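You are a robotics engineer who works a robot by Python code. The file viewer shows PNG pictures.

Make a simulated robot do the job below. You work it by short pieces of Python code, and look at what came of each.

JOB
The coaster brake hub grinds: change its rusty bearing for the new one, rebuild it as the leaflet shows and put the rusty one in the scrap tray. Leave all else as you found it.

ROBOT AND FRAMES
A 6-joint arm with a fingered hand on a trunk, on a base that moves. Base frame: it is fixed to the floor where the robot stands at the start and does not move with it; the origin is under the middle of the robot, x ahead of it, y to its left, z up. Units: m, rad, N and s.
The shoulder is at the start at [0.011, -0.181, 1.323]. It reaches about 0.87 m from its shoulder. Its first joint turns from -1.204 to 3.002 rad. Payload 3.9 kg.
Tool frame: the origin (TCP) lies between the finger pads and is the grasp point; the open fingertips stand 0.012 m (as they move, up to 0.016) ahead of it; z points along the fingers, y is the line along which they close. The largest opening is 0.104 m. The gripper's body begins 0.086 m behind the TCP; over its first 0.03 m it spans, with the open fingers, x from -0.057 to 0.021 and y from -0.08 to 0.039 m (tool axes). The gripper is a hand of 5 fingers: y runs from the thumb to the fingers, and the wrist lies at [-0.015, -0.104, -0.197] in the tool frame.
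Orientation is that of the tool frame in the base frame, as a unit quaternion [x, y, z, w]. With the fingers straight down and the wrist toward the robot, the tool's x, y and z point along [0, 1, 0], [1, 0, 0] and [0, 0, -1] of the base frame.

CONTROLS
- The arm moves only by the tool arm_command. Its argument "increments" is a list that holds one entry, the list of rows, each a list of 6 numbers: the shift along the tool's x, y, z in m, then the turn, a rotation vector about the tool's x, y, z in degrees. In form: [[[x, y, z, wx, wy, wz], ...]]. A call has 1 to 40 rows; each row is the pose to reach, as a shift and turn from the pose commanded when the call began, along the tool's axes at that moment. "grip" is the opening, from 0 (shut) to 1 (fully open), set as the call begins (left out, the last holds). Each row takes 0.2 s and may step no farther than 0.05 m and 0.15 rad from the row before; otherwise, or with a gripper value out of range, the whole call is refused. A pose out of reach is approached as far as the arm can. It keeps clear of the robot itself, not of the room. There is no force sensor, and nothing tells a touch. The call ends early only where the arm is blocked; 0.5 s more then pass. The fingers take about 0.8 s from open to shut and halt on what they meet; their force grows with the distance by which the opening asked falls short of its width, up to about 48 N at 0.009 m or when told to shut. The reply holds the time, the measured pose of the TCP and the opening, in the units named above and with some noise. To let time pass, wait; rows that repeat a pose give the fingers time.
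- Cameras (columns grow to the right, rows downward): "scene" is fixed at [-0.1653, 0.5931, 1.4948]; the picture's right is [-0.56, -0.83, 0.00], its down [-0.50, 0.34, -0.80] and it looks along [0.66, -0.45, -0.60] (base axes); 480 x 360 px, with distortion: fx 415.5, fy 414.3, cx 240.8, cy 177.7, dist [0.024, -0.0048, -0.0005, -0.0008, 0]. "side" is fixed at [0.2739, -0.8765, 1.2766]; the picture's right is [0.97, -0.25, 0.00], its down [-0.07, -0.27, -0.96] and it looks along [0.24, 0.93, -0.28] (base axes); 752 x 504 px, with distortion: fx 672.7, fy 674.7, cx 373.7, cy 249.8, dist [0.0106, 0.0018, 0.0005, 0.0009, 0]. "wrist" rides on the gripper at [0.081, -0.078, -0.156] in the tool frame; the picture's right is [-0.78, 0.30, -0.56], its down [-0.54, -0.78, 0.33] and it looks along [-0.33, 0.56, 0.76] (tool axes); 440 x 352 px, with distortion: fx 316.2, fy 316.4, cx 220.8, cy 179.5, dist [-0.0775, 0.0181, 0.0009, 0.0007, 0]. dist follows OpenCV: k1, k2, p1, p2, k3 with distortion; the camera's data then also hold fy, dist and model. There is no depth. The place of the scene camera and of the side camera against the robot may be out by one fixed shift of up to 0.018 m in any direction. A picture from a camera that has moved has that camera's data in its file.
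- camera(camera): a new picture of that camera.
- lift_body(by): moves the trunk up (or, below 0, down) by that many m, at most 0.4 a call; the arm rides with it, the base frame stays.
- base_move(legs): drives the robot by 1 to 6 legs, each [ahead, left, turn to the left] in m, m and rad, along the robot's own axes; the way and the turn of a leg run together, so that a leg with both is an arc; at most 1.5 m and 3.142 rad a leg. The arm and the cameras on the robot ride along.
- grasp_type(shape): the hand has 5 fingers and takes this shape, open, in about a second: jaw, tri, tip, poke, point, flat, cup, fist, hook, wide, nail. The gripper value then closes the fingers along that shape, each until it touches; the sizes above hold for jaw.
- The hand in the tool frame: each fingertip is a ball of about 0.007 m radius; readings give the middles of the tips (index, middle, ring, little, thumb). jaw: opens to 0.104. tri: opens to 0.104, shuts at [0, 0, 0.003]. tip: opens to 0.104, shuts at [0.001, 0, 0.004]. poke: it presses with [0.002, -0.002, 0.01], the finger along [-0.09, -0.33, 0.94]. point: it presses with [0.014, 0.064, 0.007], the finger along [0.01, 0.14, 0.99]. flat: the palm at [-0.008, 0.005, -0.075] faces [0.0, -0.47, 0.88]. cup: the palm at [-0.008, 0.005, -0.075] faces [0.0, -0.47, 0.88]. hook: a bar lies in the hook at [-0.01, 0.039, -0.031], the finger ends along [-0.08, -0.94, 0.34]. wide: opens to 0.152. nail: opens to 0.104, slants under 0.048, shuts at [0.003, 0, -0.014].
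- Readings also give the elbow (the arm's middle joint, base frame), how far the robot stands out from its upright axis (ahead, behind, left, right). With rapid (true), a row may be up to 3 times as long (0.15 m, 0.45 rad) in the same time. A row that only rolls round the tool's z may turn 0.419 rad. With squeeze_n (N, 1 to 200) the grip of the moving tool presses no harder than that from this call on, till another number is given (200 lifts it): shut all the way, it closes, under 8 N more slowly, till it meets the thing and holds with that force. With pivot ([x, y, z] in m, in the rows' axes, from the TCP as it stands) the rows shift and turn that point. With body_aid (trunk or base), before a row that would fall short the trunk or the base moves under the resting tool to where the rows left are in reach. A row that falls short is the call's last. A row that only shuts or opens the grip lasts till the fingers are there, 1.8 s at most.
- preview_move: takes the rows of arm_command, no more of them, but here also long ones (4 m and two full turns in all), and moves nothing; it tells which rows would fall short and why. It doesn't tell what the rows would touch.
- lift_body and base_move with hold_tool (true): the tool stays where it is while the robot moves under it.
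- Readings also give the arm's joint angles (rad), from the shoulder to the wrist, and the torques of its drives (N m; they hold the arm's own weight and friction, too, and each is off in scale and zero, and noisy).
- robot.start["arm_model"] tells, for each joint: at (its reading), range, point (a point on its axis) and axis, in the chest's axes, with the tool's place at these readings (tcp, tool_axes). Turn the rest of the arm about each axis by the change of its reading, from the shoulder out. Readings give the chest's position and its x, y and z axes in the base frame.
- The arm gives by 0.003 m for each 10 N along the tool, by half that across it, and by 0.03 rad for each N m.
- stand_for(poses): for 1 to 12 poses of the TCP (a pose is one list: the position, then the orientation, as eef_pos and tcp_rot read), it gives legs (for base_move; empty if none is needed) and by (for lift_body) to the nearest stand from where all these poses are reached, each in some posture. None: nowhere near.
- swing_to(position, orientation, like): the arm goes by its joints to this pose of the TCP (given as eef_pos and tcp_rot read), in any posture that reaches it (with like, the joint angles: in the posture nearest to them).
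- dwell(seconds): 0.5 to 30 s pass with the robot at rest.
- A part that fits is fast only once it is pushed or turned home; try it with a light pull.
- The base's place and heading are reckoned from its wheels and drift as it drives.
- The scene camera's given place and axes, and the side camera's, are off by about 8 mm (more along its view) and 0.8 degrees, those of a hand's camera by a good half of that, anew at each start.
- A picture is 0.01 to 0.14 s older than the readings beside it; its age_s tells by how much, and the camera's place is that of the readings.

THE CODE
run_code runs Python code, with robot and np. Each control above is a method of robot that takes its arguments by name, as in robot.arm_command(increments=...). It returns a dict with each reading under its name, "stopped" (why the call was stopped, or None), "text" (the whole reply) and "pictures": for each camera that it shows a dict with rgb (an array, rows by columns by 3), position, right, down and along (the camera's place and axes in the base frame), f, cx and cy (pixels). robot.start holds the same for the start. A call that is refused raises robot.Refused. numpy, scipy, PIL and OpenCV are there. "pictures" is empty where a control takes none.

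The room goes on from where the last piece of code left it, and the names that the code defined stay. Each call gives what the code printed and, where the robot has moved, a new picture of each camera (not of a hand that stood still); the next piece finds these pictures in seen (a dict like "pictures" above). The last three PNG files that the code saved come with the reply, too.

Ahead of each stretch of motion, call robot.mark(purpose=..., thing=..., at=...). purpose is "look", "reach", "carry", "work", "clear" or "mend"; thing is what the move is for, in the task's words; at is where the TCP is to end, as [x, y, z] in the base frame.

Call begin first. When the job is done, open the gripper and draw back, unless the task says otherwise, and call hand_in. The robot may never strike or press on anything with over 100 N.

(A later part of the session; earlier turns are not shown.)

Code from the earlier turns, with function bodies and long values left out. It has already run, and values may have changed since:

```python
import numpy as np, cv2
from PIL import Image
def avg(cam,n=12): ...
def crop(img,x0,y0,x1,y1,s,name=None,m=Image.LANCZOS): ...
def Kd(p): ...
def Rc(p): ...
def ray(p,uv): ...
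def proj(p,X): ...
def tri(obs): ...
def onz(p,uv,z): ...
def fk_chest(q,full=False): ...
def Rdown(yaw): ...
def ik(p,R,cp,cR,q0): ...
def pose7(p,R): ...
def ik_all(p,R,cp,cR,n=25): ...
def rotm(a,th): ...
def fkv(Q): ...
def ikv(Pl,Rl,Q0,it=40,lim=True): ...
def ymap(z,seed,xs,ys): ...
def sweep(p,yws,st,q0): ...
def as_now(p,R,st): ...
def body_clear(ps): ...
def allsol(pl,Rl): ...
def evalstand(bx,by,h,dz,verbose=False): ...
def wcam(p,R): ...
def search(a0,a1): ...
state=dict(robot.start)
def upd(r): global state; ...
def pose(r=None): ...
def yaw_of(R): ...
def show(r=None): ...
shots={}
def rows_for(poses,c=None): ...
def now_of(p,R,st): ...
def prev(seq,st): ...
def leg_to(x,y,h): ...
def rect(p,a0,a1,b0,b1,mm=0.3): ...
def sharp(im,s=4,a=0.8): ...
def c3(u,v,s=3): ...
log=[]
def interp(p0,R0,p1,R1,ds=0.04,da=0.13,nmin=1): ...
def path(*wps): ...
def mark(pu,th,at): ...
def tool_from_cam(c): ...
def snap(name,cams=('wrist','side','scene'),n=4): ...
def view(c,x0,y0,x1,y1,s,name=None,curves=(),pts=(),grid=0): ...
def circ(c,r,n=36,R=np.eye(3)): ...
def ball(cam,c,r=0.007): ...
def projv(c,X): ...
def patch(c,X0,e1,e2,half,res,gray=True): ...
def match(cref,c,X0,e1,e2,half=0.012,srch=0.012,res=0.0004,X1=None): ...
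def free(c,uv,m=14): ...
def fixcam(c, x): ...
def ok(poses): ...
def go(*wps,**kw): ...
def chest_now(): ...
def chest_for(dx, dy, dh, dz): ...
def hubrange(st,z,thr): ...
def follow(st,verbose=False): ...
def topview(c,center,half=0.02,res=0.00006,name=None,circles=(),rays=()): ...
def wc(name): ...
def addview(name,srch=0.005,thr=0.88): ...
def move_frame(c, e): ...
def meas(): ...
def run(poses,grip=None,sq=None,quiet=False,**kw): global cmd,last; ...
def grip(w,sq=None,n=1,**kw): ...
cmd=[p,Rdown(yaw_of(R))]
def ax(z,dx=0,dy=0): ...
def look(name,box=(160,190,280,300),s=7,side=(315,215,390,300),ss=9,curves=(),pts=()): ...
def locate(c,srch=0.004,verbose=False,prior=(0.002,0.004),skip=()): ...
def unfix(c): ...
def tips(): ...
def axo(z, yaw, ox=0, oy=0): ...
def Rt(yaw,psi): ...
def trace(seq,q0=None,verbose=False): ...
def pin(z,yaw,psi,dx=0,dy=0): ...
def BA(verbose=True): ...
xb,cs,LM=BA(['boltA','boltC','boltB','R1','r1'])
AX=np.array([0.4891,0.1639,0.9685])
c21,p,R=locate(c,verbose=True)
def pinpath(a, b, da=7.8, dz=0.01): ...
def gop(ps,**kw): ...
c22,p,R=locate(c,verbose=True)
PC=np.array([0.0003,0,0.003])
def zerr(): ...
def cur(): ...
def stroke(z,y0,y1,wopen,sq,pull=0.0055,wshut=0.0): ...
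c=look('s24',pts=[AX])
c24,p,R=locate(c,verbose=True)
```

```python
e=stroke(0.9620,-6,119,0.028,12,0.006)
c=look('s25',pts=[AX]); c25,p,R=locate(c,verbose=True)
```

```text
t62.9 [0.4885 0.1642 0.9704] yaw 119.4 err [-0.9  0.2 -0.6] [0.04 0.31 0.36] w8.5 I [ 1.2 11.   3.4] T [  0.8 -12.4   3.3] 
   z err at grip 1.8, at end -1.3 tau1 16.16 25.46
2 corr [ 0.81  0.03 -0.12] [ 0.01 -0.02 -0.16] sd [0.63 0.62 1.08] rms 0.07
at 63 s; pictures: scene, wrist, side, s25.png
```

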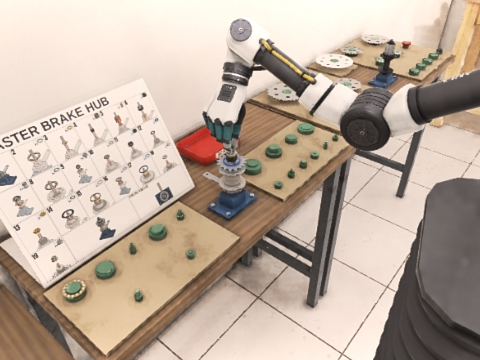

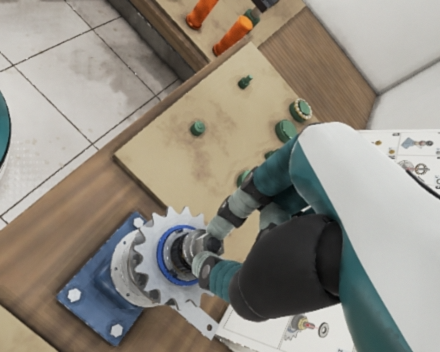

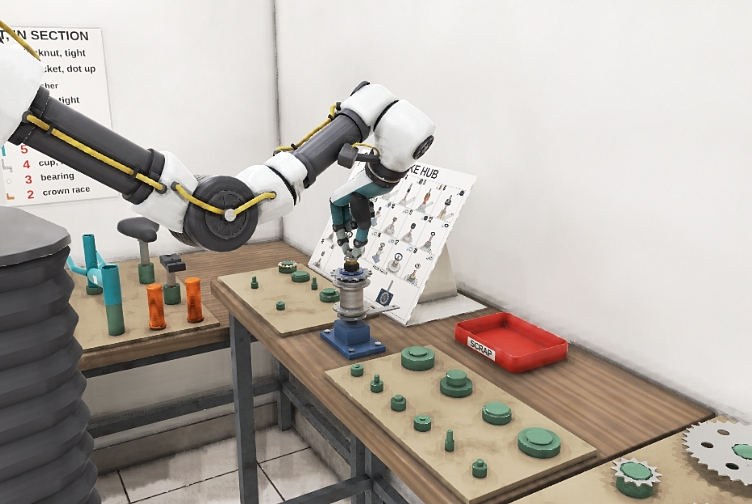

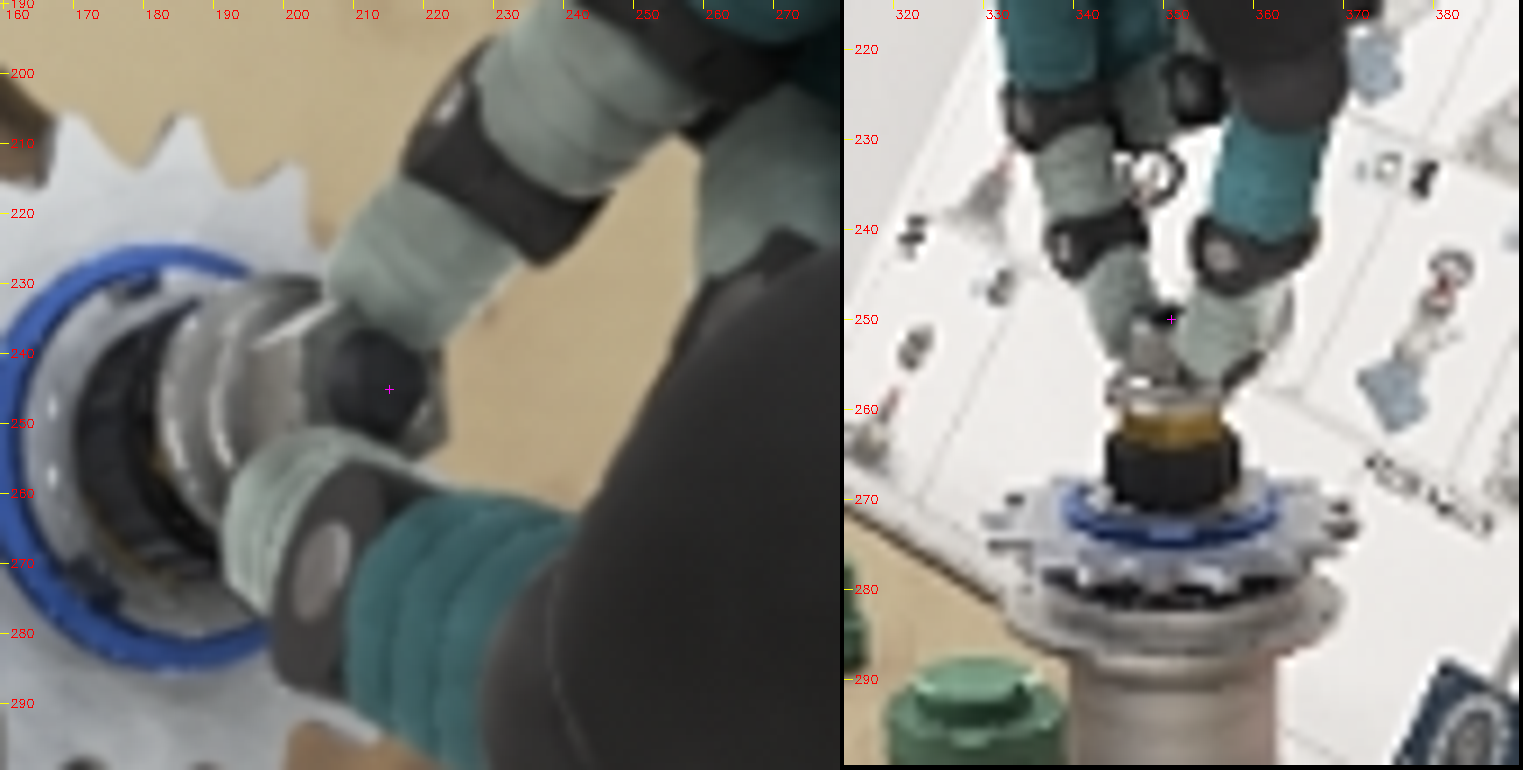

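```python
ims=[]
for k in range(2):
    e=stroke(0.9622,-6,119,0.028,12,0.006)
    d=snap('tmp',('wrist',)); ims.append(view(d['wrist'],170,215,250,285,7))
    if state['joint torques'][0]<23.6: break
Image.fromarray(np.concatenate(ims,1)).save('a.png')
```

```text
t68.2 [0.489  0.1623 0.9683] yaw 119.4 err [-0.3 -1.7 -2.9] [-0.02  0.18  0.37] w9.3 I [ 2.  12.5  4.1] T [  0.3 -12.3   3.1] 
   z err at grip 1.4, at end -2.2 tau1 16.72 24.81
t73.6 [0.4889 0.1645 0.9694] yaw 119.3 err [-0.5  0.4 -1.8] [0.07 0.27 0.35] w12.1 I [ 0.8 12.3  3.6] T [  0.  -12.1   2.5] 
   z err at grip 1.6, at end -1.7 tau1 17.21 24.72
at 74 s; pictures: scene, wrist, side, a.png
```

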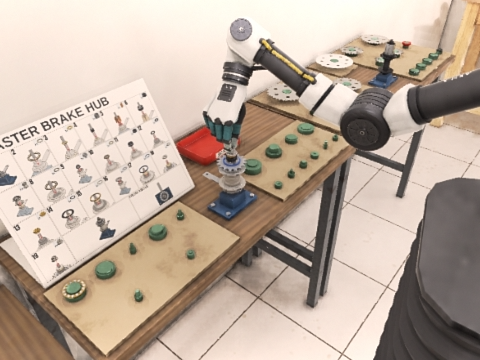

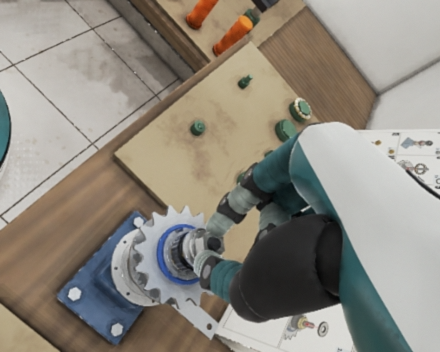

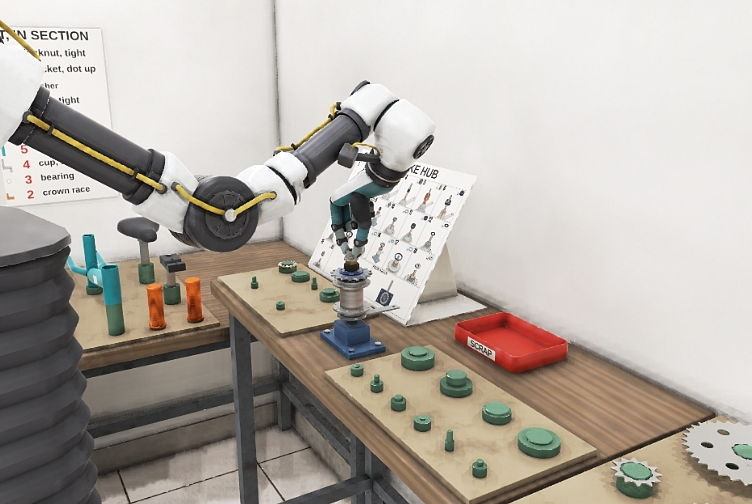

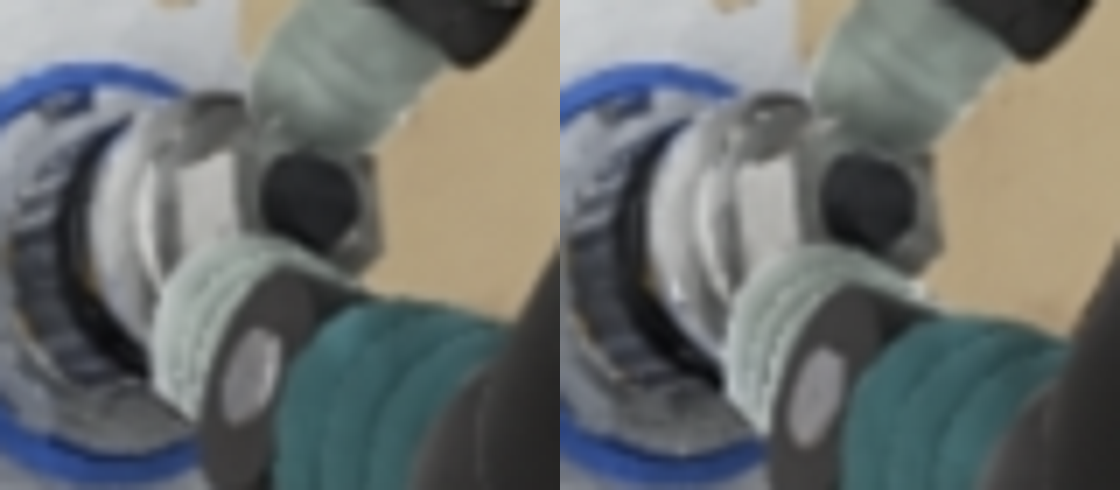

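```python
ims=[]
for k in range(2):
    e=stroke(0.9628+0.0003*k,-6,119,0.028,12,0.006)
    d=snap('tmp',('wrist',)); ims.append(view(d['wrist'],170,215,250,285,7))
    if state['joint torques'][0]<23.6: break
Image.fromarray(np.concatenate(ims,1)).save('a.png')
```

```text
t78.9 [0.4881 0.1642 0.9706] yaw 119.4 err [-1.3  0.2 -1.2] [0.2  0.29 0.36] w12.1 I [ 1.8 10.9  4. ] T [  0.6 -13.9   1.7] 
   z err at grip 1.6, at end -0.9 tau1 16.92 24.04
t83.8 [0.4888 0.1649 0.9712] yaw 119.3 err [-0.6  0.9 -0.9] [0.32 0.1  0.31] w12.3 I [ 2.3 10.9  3.2] T [  0.3 -13.    1.8] 
   z err at grip 1.0, at end -0.2 tau1 16.69 23.63
at 84 s; pictures: scene, wrist, side, a.png
```

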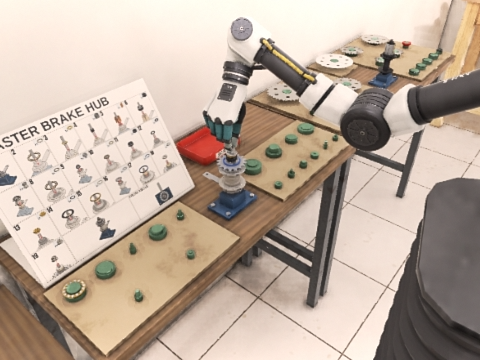

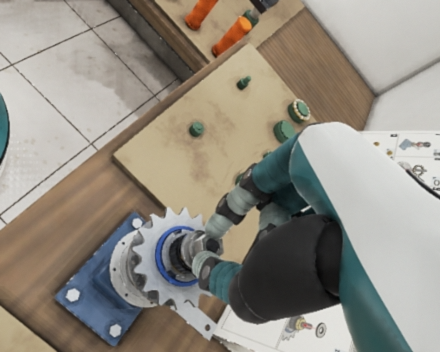

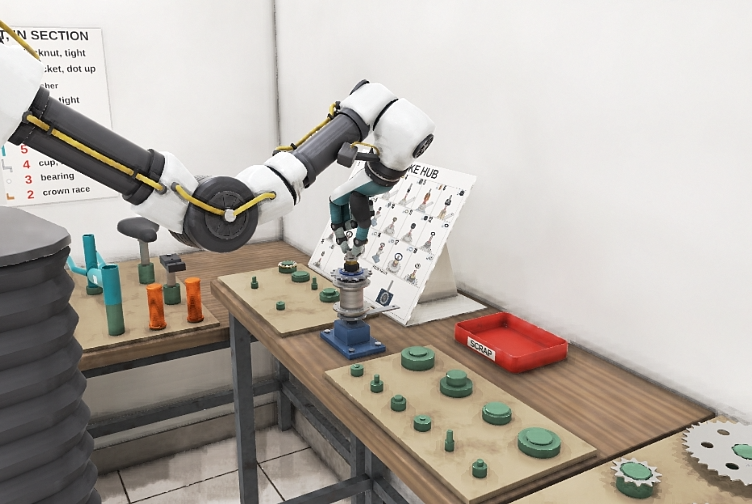

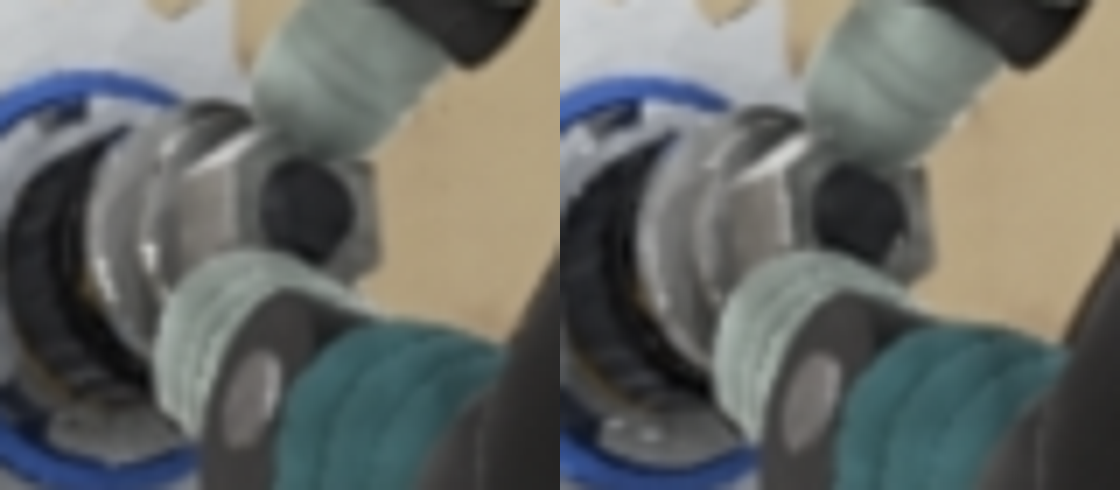

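```python
def stroke(z,y0,y1,wopen,sq,pull=0.005,wshut=0.0):
    a=cur()
    gop([pin(z,a[1],0)]+pinpath((z,a[1],0),(z,y0,0),23),grip=wopen,quiet=True)
    grip(wshut,sq,quiet=True); e0=zerr()
    ps=pinpath((z,y0,0),(z,y1,0),21)
    if pull: ps+=[pin(z+pull,y1,0)]
    gop(ps)
    print('   z err at grip %.1f, at end %.1f'%(e0,zerr()),'tau1',state['joint torques'][0])
    return zerr()
e=stroke(0.9630,-6,119,0.028,12,0.006)
c=look('s26',pts=[AX],side=(330,235,372,280),ss=16)
```

```text
t88.8 [0.4887 0.1623 0.9696] yaw 119.0 err [-0.6 -1.7 -2.4] [-0.15  0.54  0.02] w13.8 I [ 1.2 11.9  3.7] T [  0.9 -12.2   2.4] 
   z err at grip 1.4, at end -2.9 tau1 24.12
at 89 s; pictures: scene, wrist, side, s26.png
```

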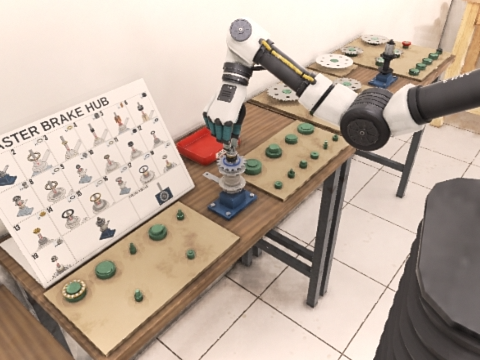

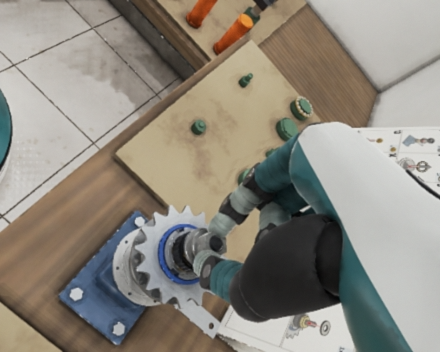

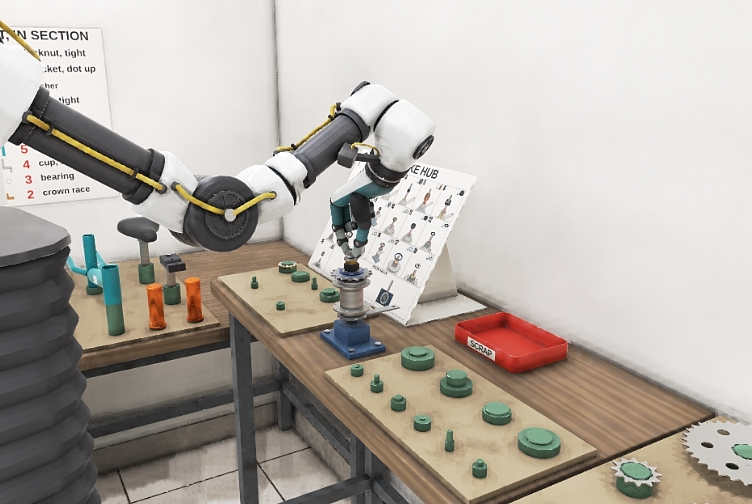

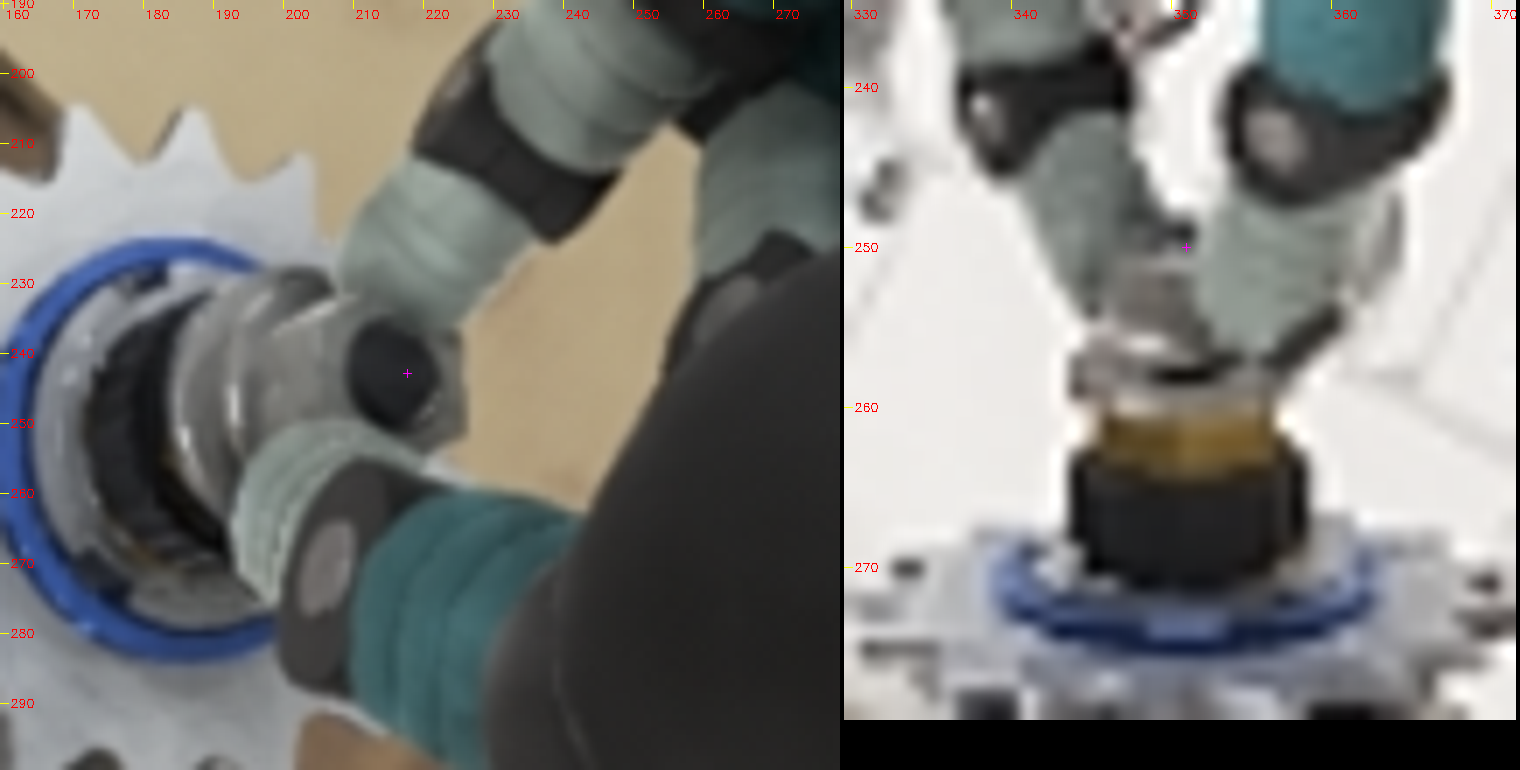

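```python
for k in range(3):
    e=stroke(0.9634+0.0003*k,-6,119,0.028,12,0.006)
    if e>-1.3: break
print('strokes',k+1)
c=look('s27',pts=[AX],side=(330,235,372,280),ss=16)
```

```text
t94.1 [0.4882 0.1623 0.9709] yaw 119.1 err [-1.1 -1.7 -1.5] [0.19 0.48 0.05] w13.4 I [ 1.1 12.   2.8] T [  1.1 -12.4   2.1] 
   z err at grip 1.4, at end -2.1 tau1 25.34
t99.1 [0.4891 0.1641 0.9699] yaw 119.1 err [-0.3  0.  -2.8] [-0.06  0.64  0.1 ] w12.5 I [ 0.7 12.2  3.1] T [  2.  -11.3   2.9] 
   z err at grip 1.5, at end -2.3 tau1 24.5
t104.1 [0.489  0.1631 0.9709] yaw 119.0 err [-0.4 -0.9 -2.1] [-0.06  0.66  0.03] w9.1 I [ 0.5 11.1  4.3] T [  2.2 -10.9   2.9] 
   z err at grip 2.1, at end -2.2 tau1 25.4
strokes 3
at 104 s; pictures: scene, wrist, side, s27.png
```

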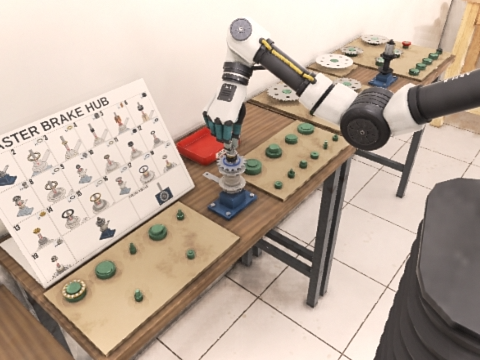

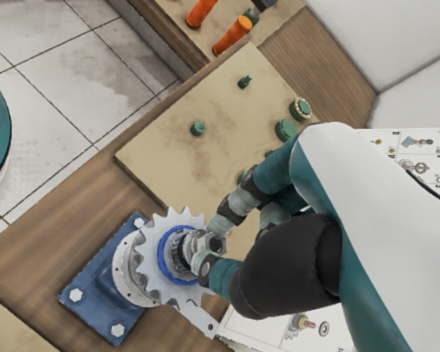

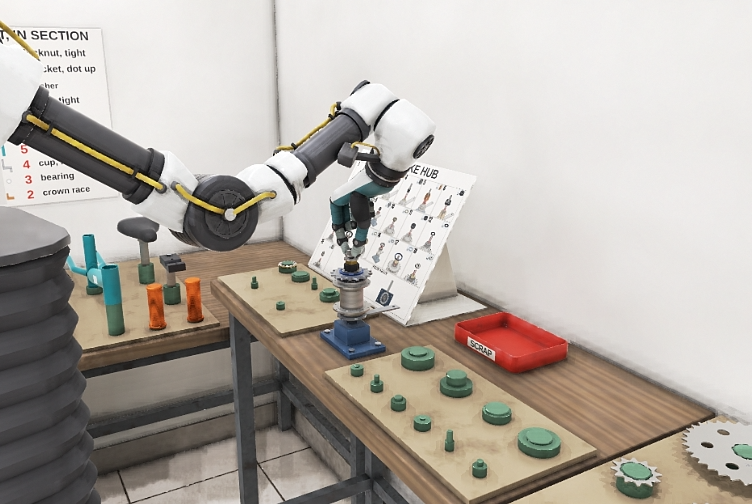

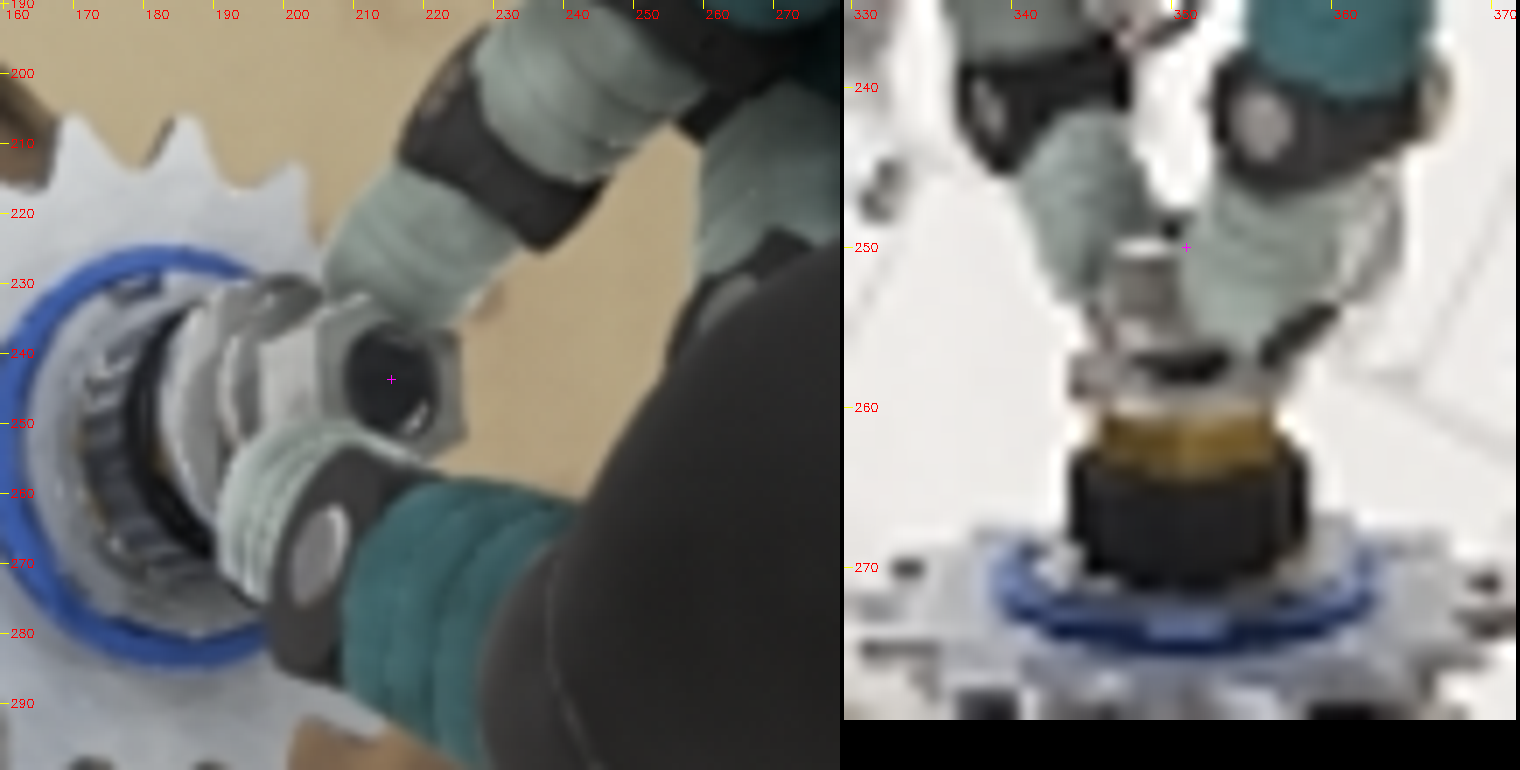

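```python
for k in range(4):
    e=stroke(0.9644+0.0003*k,-6,119,0.028,12,0.006)
    if e>-1.1: break
print('strokes',k+1)
c=look('s28',pts=[AX],side=(330,235,372,280),ss=16)
```

```text
t109.3 [0.4875 0.1645 0.9733] yaw 119.3 err [-1.8  0.5 -0.1] [-0.04  0.11  0.26] w10.3 I [ 1.9 10.6  3.8] T [  0.2 -12.9   3. ] 
   z err at grip 2.0, at end -0.4 tau1 22.48
strokes 1
at 109 s; pictures: scene, wrist, side, s28.png
```

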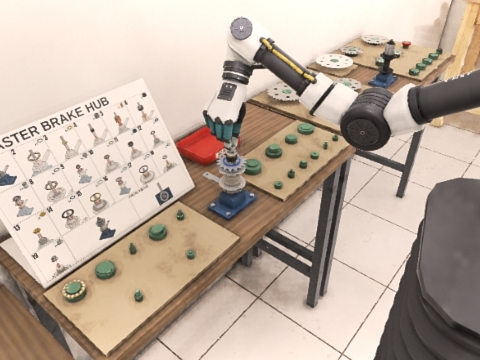

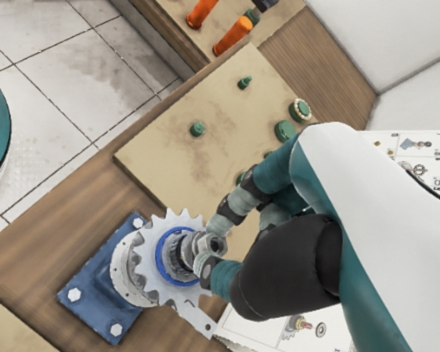

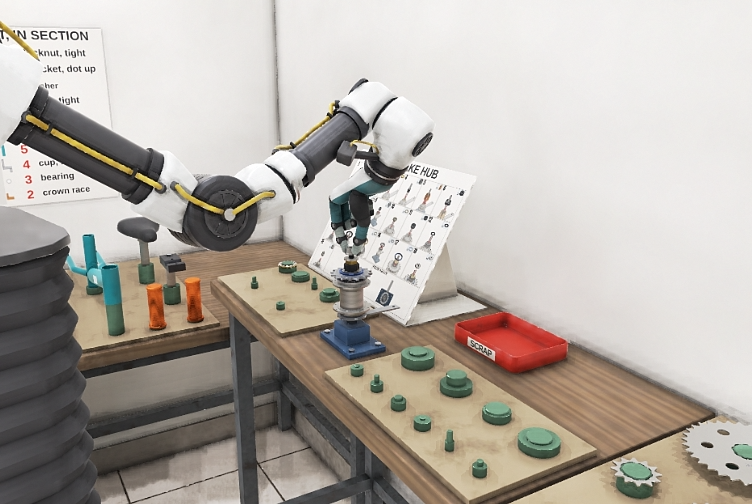

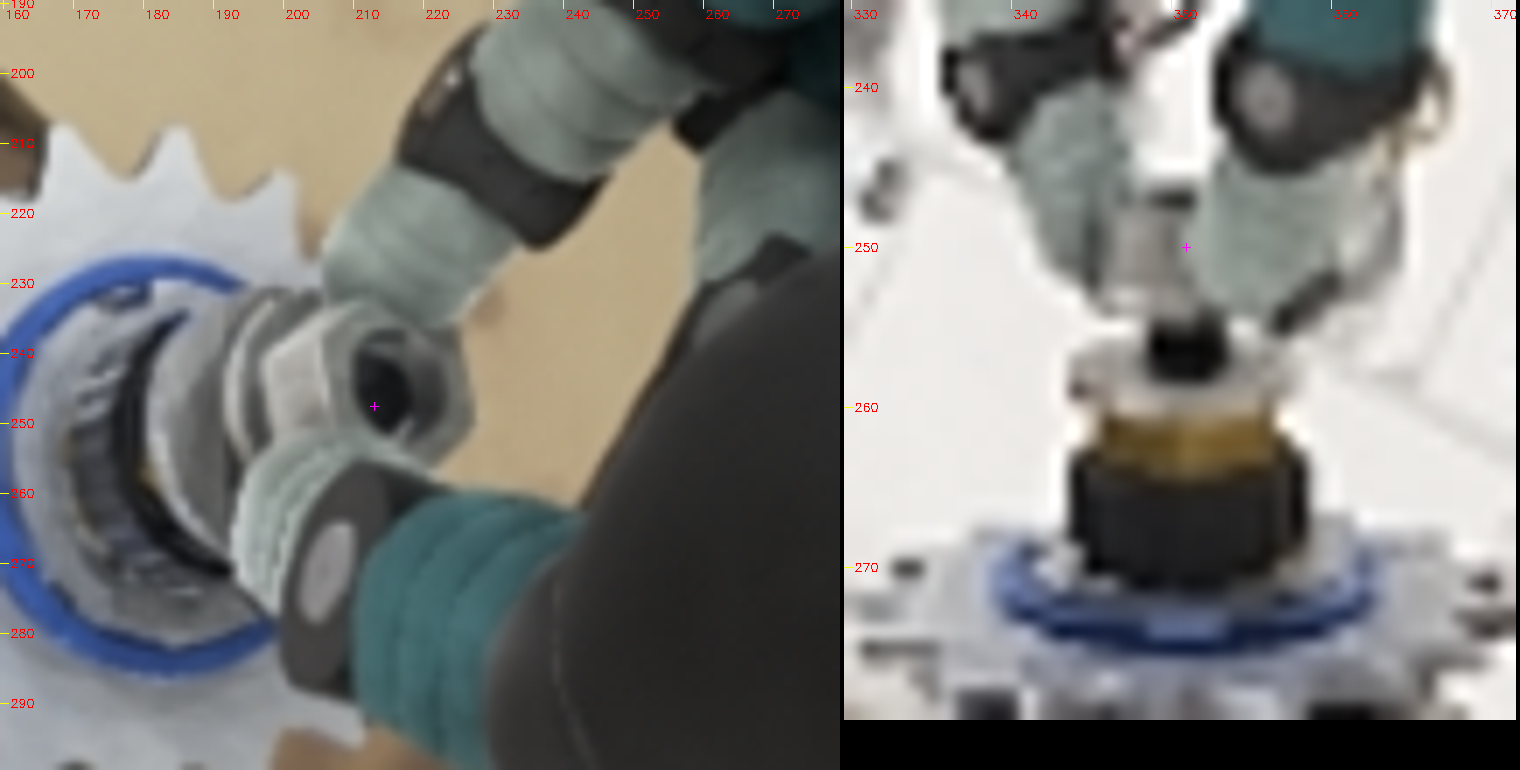

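```python
c28,p,R=locate(c,verbose=True); print(p)
r2=LM['r2']; print({k:LM[k] for k in LM if k[0] in 'rRL' and len(k)<4})
mark('carry','axle nut',[r2[0],r2[1],0.83])
go(([cmd[0][0],cmd[0][1],0.998],119,0.01))
d=snap('s29',('wrist','side'))
go(([0.486,0.085,0.99],70,0.04,0.145),([r2[0],r2[1],0.866],20,0.04,0.145))
c=look('s30',box=(120,180,280,320),s=6,side=(345,300,430,410),ss=8,pts=[r2])
view(wc('s29'),170,205,260,285,7,'a.png',grid=10);
```

```text
2 corr [ 1.16 -0.64  0.14] [-0.01 -0.03 -0.09] sd [0.65 0.63 1.07] rms 0.05
[0.4887 0.1639 0.9734]
{'L3': array([0.4903, 0.3661, 0.8264]), 'L1': array([0.4539, 0.5003, 0.8225]), 'L2': array([0.4715, 0.4324, 0.8349]), 'Ls1': array([0.3517, 0.4721, 0.8324]), 'Ls2': array([0.3899, 0.3369, 0.8227]), 'R1': array([0.5679, 0.0446, 0.8293]), 'R2': array([ 0.5938, -0.0502,  0.8324]), 'R4': array([ 0.6399, -0.2128,  0.8209]), 'r1': array([0.4672, 0.0369, 0.8218]), 'r2': array([ 0.4826, -0.0202,  0.8309]), 'r3': array([ 0.4988, -0.0763,  0.8244]), 'r4': array([ 0.5142, -0.1327,  0.8211]), 'r5': array([ 0.5299, -0.1887,  0.8323]), 'r6': array([ 0.5461, -0.2457,  0.8227])}
would fall short: row 3 (row 3: joint 5 at its end (1 is at the shoulder); short by 0.009 m and 0.0 rad; another posture of the arm reaches the last pose; with body_aid the robot looks for a place from which the rows are in reach)
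Traceback (most recent call last):
  File "code60", line 5, in <module>
    go(([cmd[0][0],cmd[0][1],0.998],119,0.01))
    ~~^^^^^^^^^^^^^^^^^^^^^^^^^^^^^^^^^^^^^^^^
  File "code29", line 10, in go
    if not ok(ps): raise RuntimeError('out of reach')
                   ^^^^^^^^^^^^^^^^^^^^^^^^^^^^^^^^^^
RuntimeError: out of reach
at 109 s; pictures: scene, wrist, side
```

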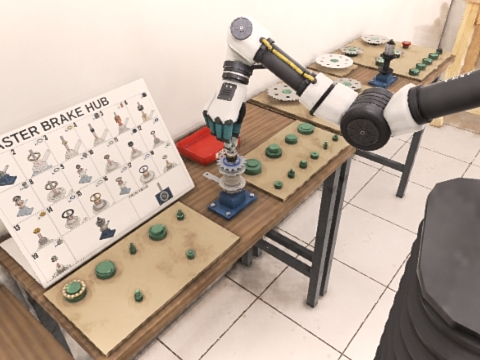

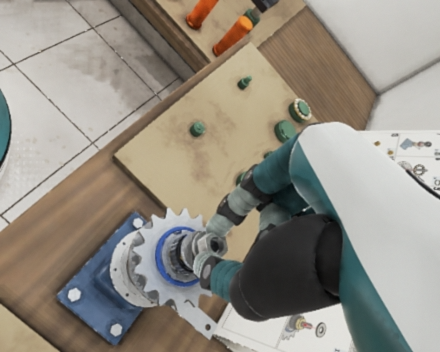

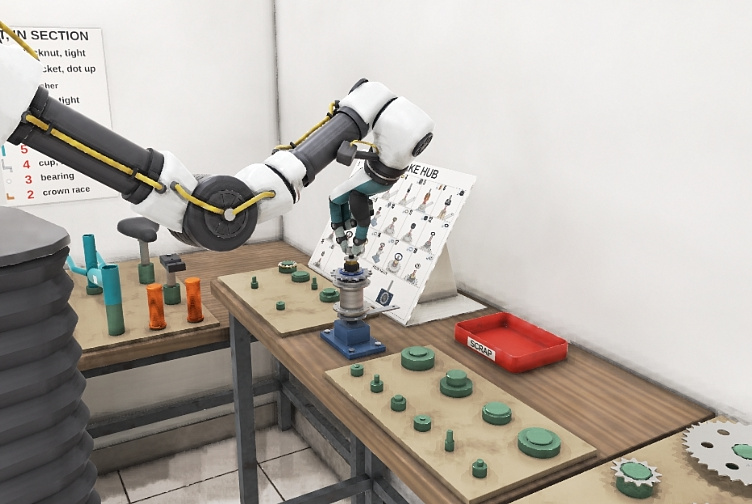

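```python
go(([cmd[0][0],cmd[0][1],0.985],119,0.006),([0.488,0.15,0.995],100,0.04,0.145),([0.486,0.085,0.985],70,0.04,0.145))
d=snap('s29',('wrist','side'))
go(([r2[0],r2[1],0.866],20,0.04,0.145))
c=look('s30',box=(120,180,280,320),s=6,side=(345,300,430,410),ss=8,pts=[r2])
```

```text
t111.6 [0.4852 0.0842 0.9865] yaw 70.3 err [-0.8 -0.8  1.5] [ 0.18 -0.    0.26] w10.4 I [ 1.9 10.6  3.8] T [  1.6 -12.8   3.1] 
t114.5 [ 0.4827 -0.0191  0.8668] yaw 20.4 err [0.1 1.1 0.8] [ 0.14 -0.11  0.37] w10.4 I [ 1.9 10.6  3.8] T [  0.8 -12.4   3.4]
at 114 s; pictures: scene, wrist, side, s30.png
```

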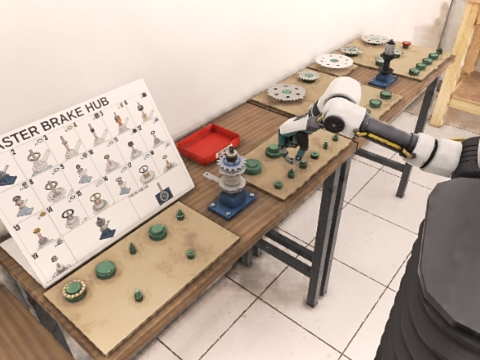

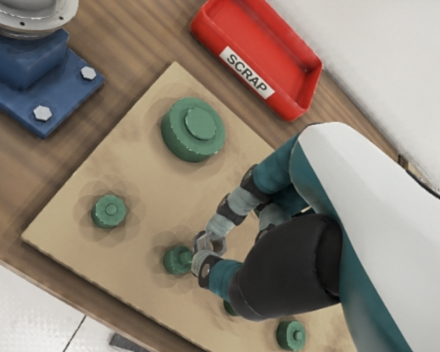

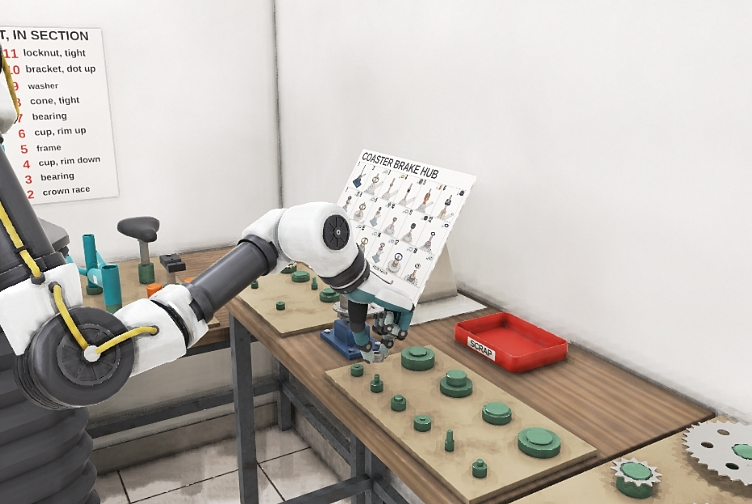

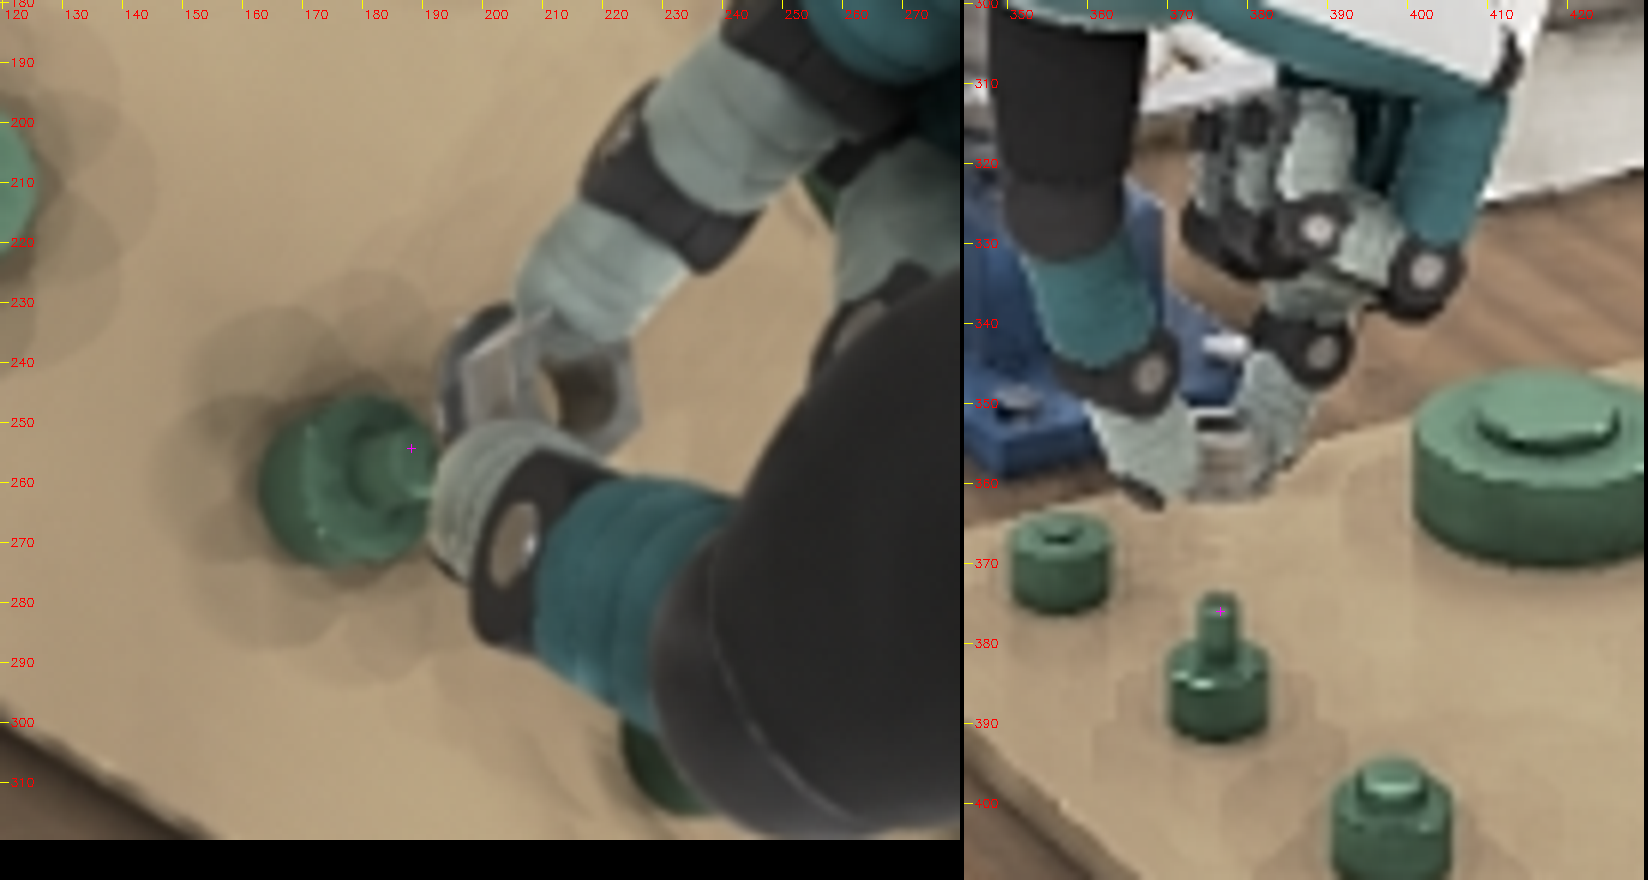

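```python
from scipy.ndimage import map_coordinates
def occl(X,o,cyls,cen,eps=0.0004):
    # is X hidden (seen from o) by stacked vertical cylinders (r,z0,z1) at cen
    hid=np.zeros(len(X),bool); d=o-X; P2=X[:,:2]-cen
    a=(d[:,:2]**2).sum(1); b=(P2*d[:,:2]).sum(1)
    for r,z0,z1 in cyls:
        c=(P2**2).sum(1)-(r-eps)**2; disc=b*b-a*c; s=np.sqrt(np.maximum(disc,0)); t0=(-b-s)/a; t1=(-b+s)/a
        u0=(z0+eps-X[:,2])/d[:,2]; u1=(z1-eps-X[:,2])/d[:,2]; lo=np.maximum(np.maximum(t0,np.minimum(u0,u1)),0); hi=np.minimum(t1,np.maximum(u0,u1))
        hid|=(disc>0)&(hi>lo)
    return hid
def model_pts(c,cen,cyls,n=40,bottom=(0,)):
    # points and tangents of top rims, chosen bottom rims and side outlines
    X=[];Tn=[]; a=np.linspace(0,2*np.pi,n,endpoint=False); U=np.c_[np.cos(a),np.sin(a),0*a]; V=np.c_[-np.sin(a),np.cos(a),0*a]
    v=np.r_[cen-c['position'][:2]]; v=v/np.linalg.norm(v); sd=np.array([-v[1],v[0],0])
    for i,(r,z0,z1) in enumerate(cyls):
        X.append(np.r_[cen,z1]+r*U); Tn.append(V)
        if i in bottom: X.append(np.r_[cen,z0]+r*U); Tn.append(V)
        for s in(-1,1):
            X.append(np.r_[cen,0]+s*r*sd+np.linspace(z0,z1,6)[1:-1,None]*[0,0,1]); Tn.append(np.tile([0,0,1.],(4,1)))
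    return np.concatenate(X),np.concatenate(Tn)
def edges(c,X,Tn,rng=2.0,thr=4):
    uv=projv(c,X); t=projv(c,X+Tn*1e-4)-uv; t/=np.linalg.norm(t,axis=1)[:,None]+1e-12; nr=np.c_[-t[:,1],t[:,0]]
    s=np.arange(-rng-0.5,rng+0.51,0.25); Pp=uv[:,None]+nr[:,None]*s[None,:,None]; im=c['rgb'].astype(np.float32)
    x0=max(int(Pp[...,0].min())-6,0); y0=max(int(Pp[...,1].min())-6,0); sub=im[y0:int(Pp[...,1].max())+7,x0:int(Pp[...,0].max())+7]
    if sub.shape[0]<4 or sub.shape[1]<4: return uv,nr,np.zeros(len(uv))
    pr=np.stack([map_coordinates(sub[...,k],[Pp[...,1]-y0,Pp[...,0]-x0],order=3,mode='nearest') for k in range(3)],-1)
    g=np.linalg.norm(pr[:,4:]-pr[:,:-4],axis=-1); sg=s[2:-2]; gw=g*np.exp(-0.5*(sg/rng)**2*0.7)
    j=gw.argmax(1); good=(j>0)&(j<g.shape[1]-1); j=np.clip(j,1,g.shape[1]-2); I=np.arange(len(j))
    den=g[I,j-1]-2*g[I,j]+g[I,j+1]; off=sg[j]+0.25*np.clip(0.5*(g[I,j-1]-g[I,j+1])/np.where(den<-1e-6,den,-1e9),-1,1)
    w=good*np.clip((g[I,j]-thr)/25,0,1)
    Hh,Ww=im.shape[:2]; w*=(uv[:,0]>3)&(uv[:,0]<Ww-4)&(uv[:,1]>3)&(uv[:,1]<Hh-4)
    return uv+nr*off[:,None],nr,w
handpoly=np.array([(203,226),(214,204),(222,160),(260,133),(335,118),(440,172),(440,352),(200,352),(186,300),(186,255),(192,232)])
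hmask=np.zeros((352,440),np.uint8); cv2.fillPoly(hmask,[handpoly],1)
def offhand(uv,m=None):
    m=hmask if m is None else m
    u=np.clip(uv[:,0].round().astype(int),0,439); v=np.clip(uv[:,1].round().astype(int),0,351); return m[v,u]==0
ZM=0.8085
REST={'r1':[0.0085,0.011,0.0035,0.0125],'r2':[0.0085,0.011,0.0035,0.022],'r3':[0.0095,0.011,0.0052,0.015],'r4':[0.0105,0.011,0.0035,0.0125],'r5':[0.0055,0.011,0.0035,0.024],'r6':[0.008,0.011,0.0035,0.015],
'R1':[0.024,0.016,0.0125,0.020],'R2':[0.021,0.011,0.013,0.022],'R3':[0.018,0.011,0.015,0.013],'R4':[0.024,0.011,0.015,0.014],
'L1':[0.02,0.011,0.017,0.013],'L2':[0.0065,0.011,0.0035,0.025],'L3':[0.021,0.011,0.0135,0.017],'L4':[0.0075,0.011,0.0035,0.02],'Ls1':[0.008,0.011,0.0035,0.022],'Ls2':[0.009,0.011,0.0035,0.0125]}
XY={k:LM[k][:2].copy() for k in REST if k in LM}; XY['R3']=(XY['R2']+XY['R4'])/2; XY['L4']=XY['L3']+(XY['L3']-XY['L2'])
def rcyl(sh,zm): return [(sh[0],zm,zm+sh[1]),(sh[2],zm+sh[1],zm+sh[3])]
Dc=dict(cs['D']); Dc['rgb']=shots['s28']['side']['rgb']; Sc=dict(cs['S'])
def overlay(c,names,box,s,name=None):
    cur_=[]
    for k in names:
        cy=rcyl(REST[k],ZM); X,Tn=model_pts(c,XY[k],cy,24); cur_.append((X[~occl(X,c['position'],cy,XY[k])],(255,0,0)))
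    return view(c,*box,s,name,cur_)
overlay(Dc,[k for k in REST if k[0] in 'rR'],(340,335,570,490),6,'a.png'); overlay(wc('s29'),list(REST),(0,0,440,352),3,'b.png');
```

```text
at 114 s; pictures: a.png, b.png
```

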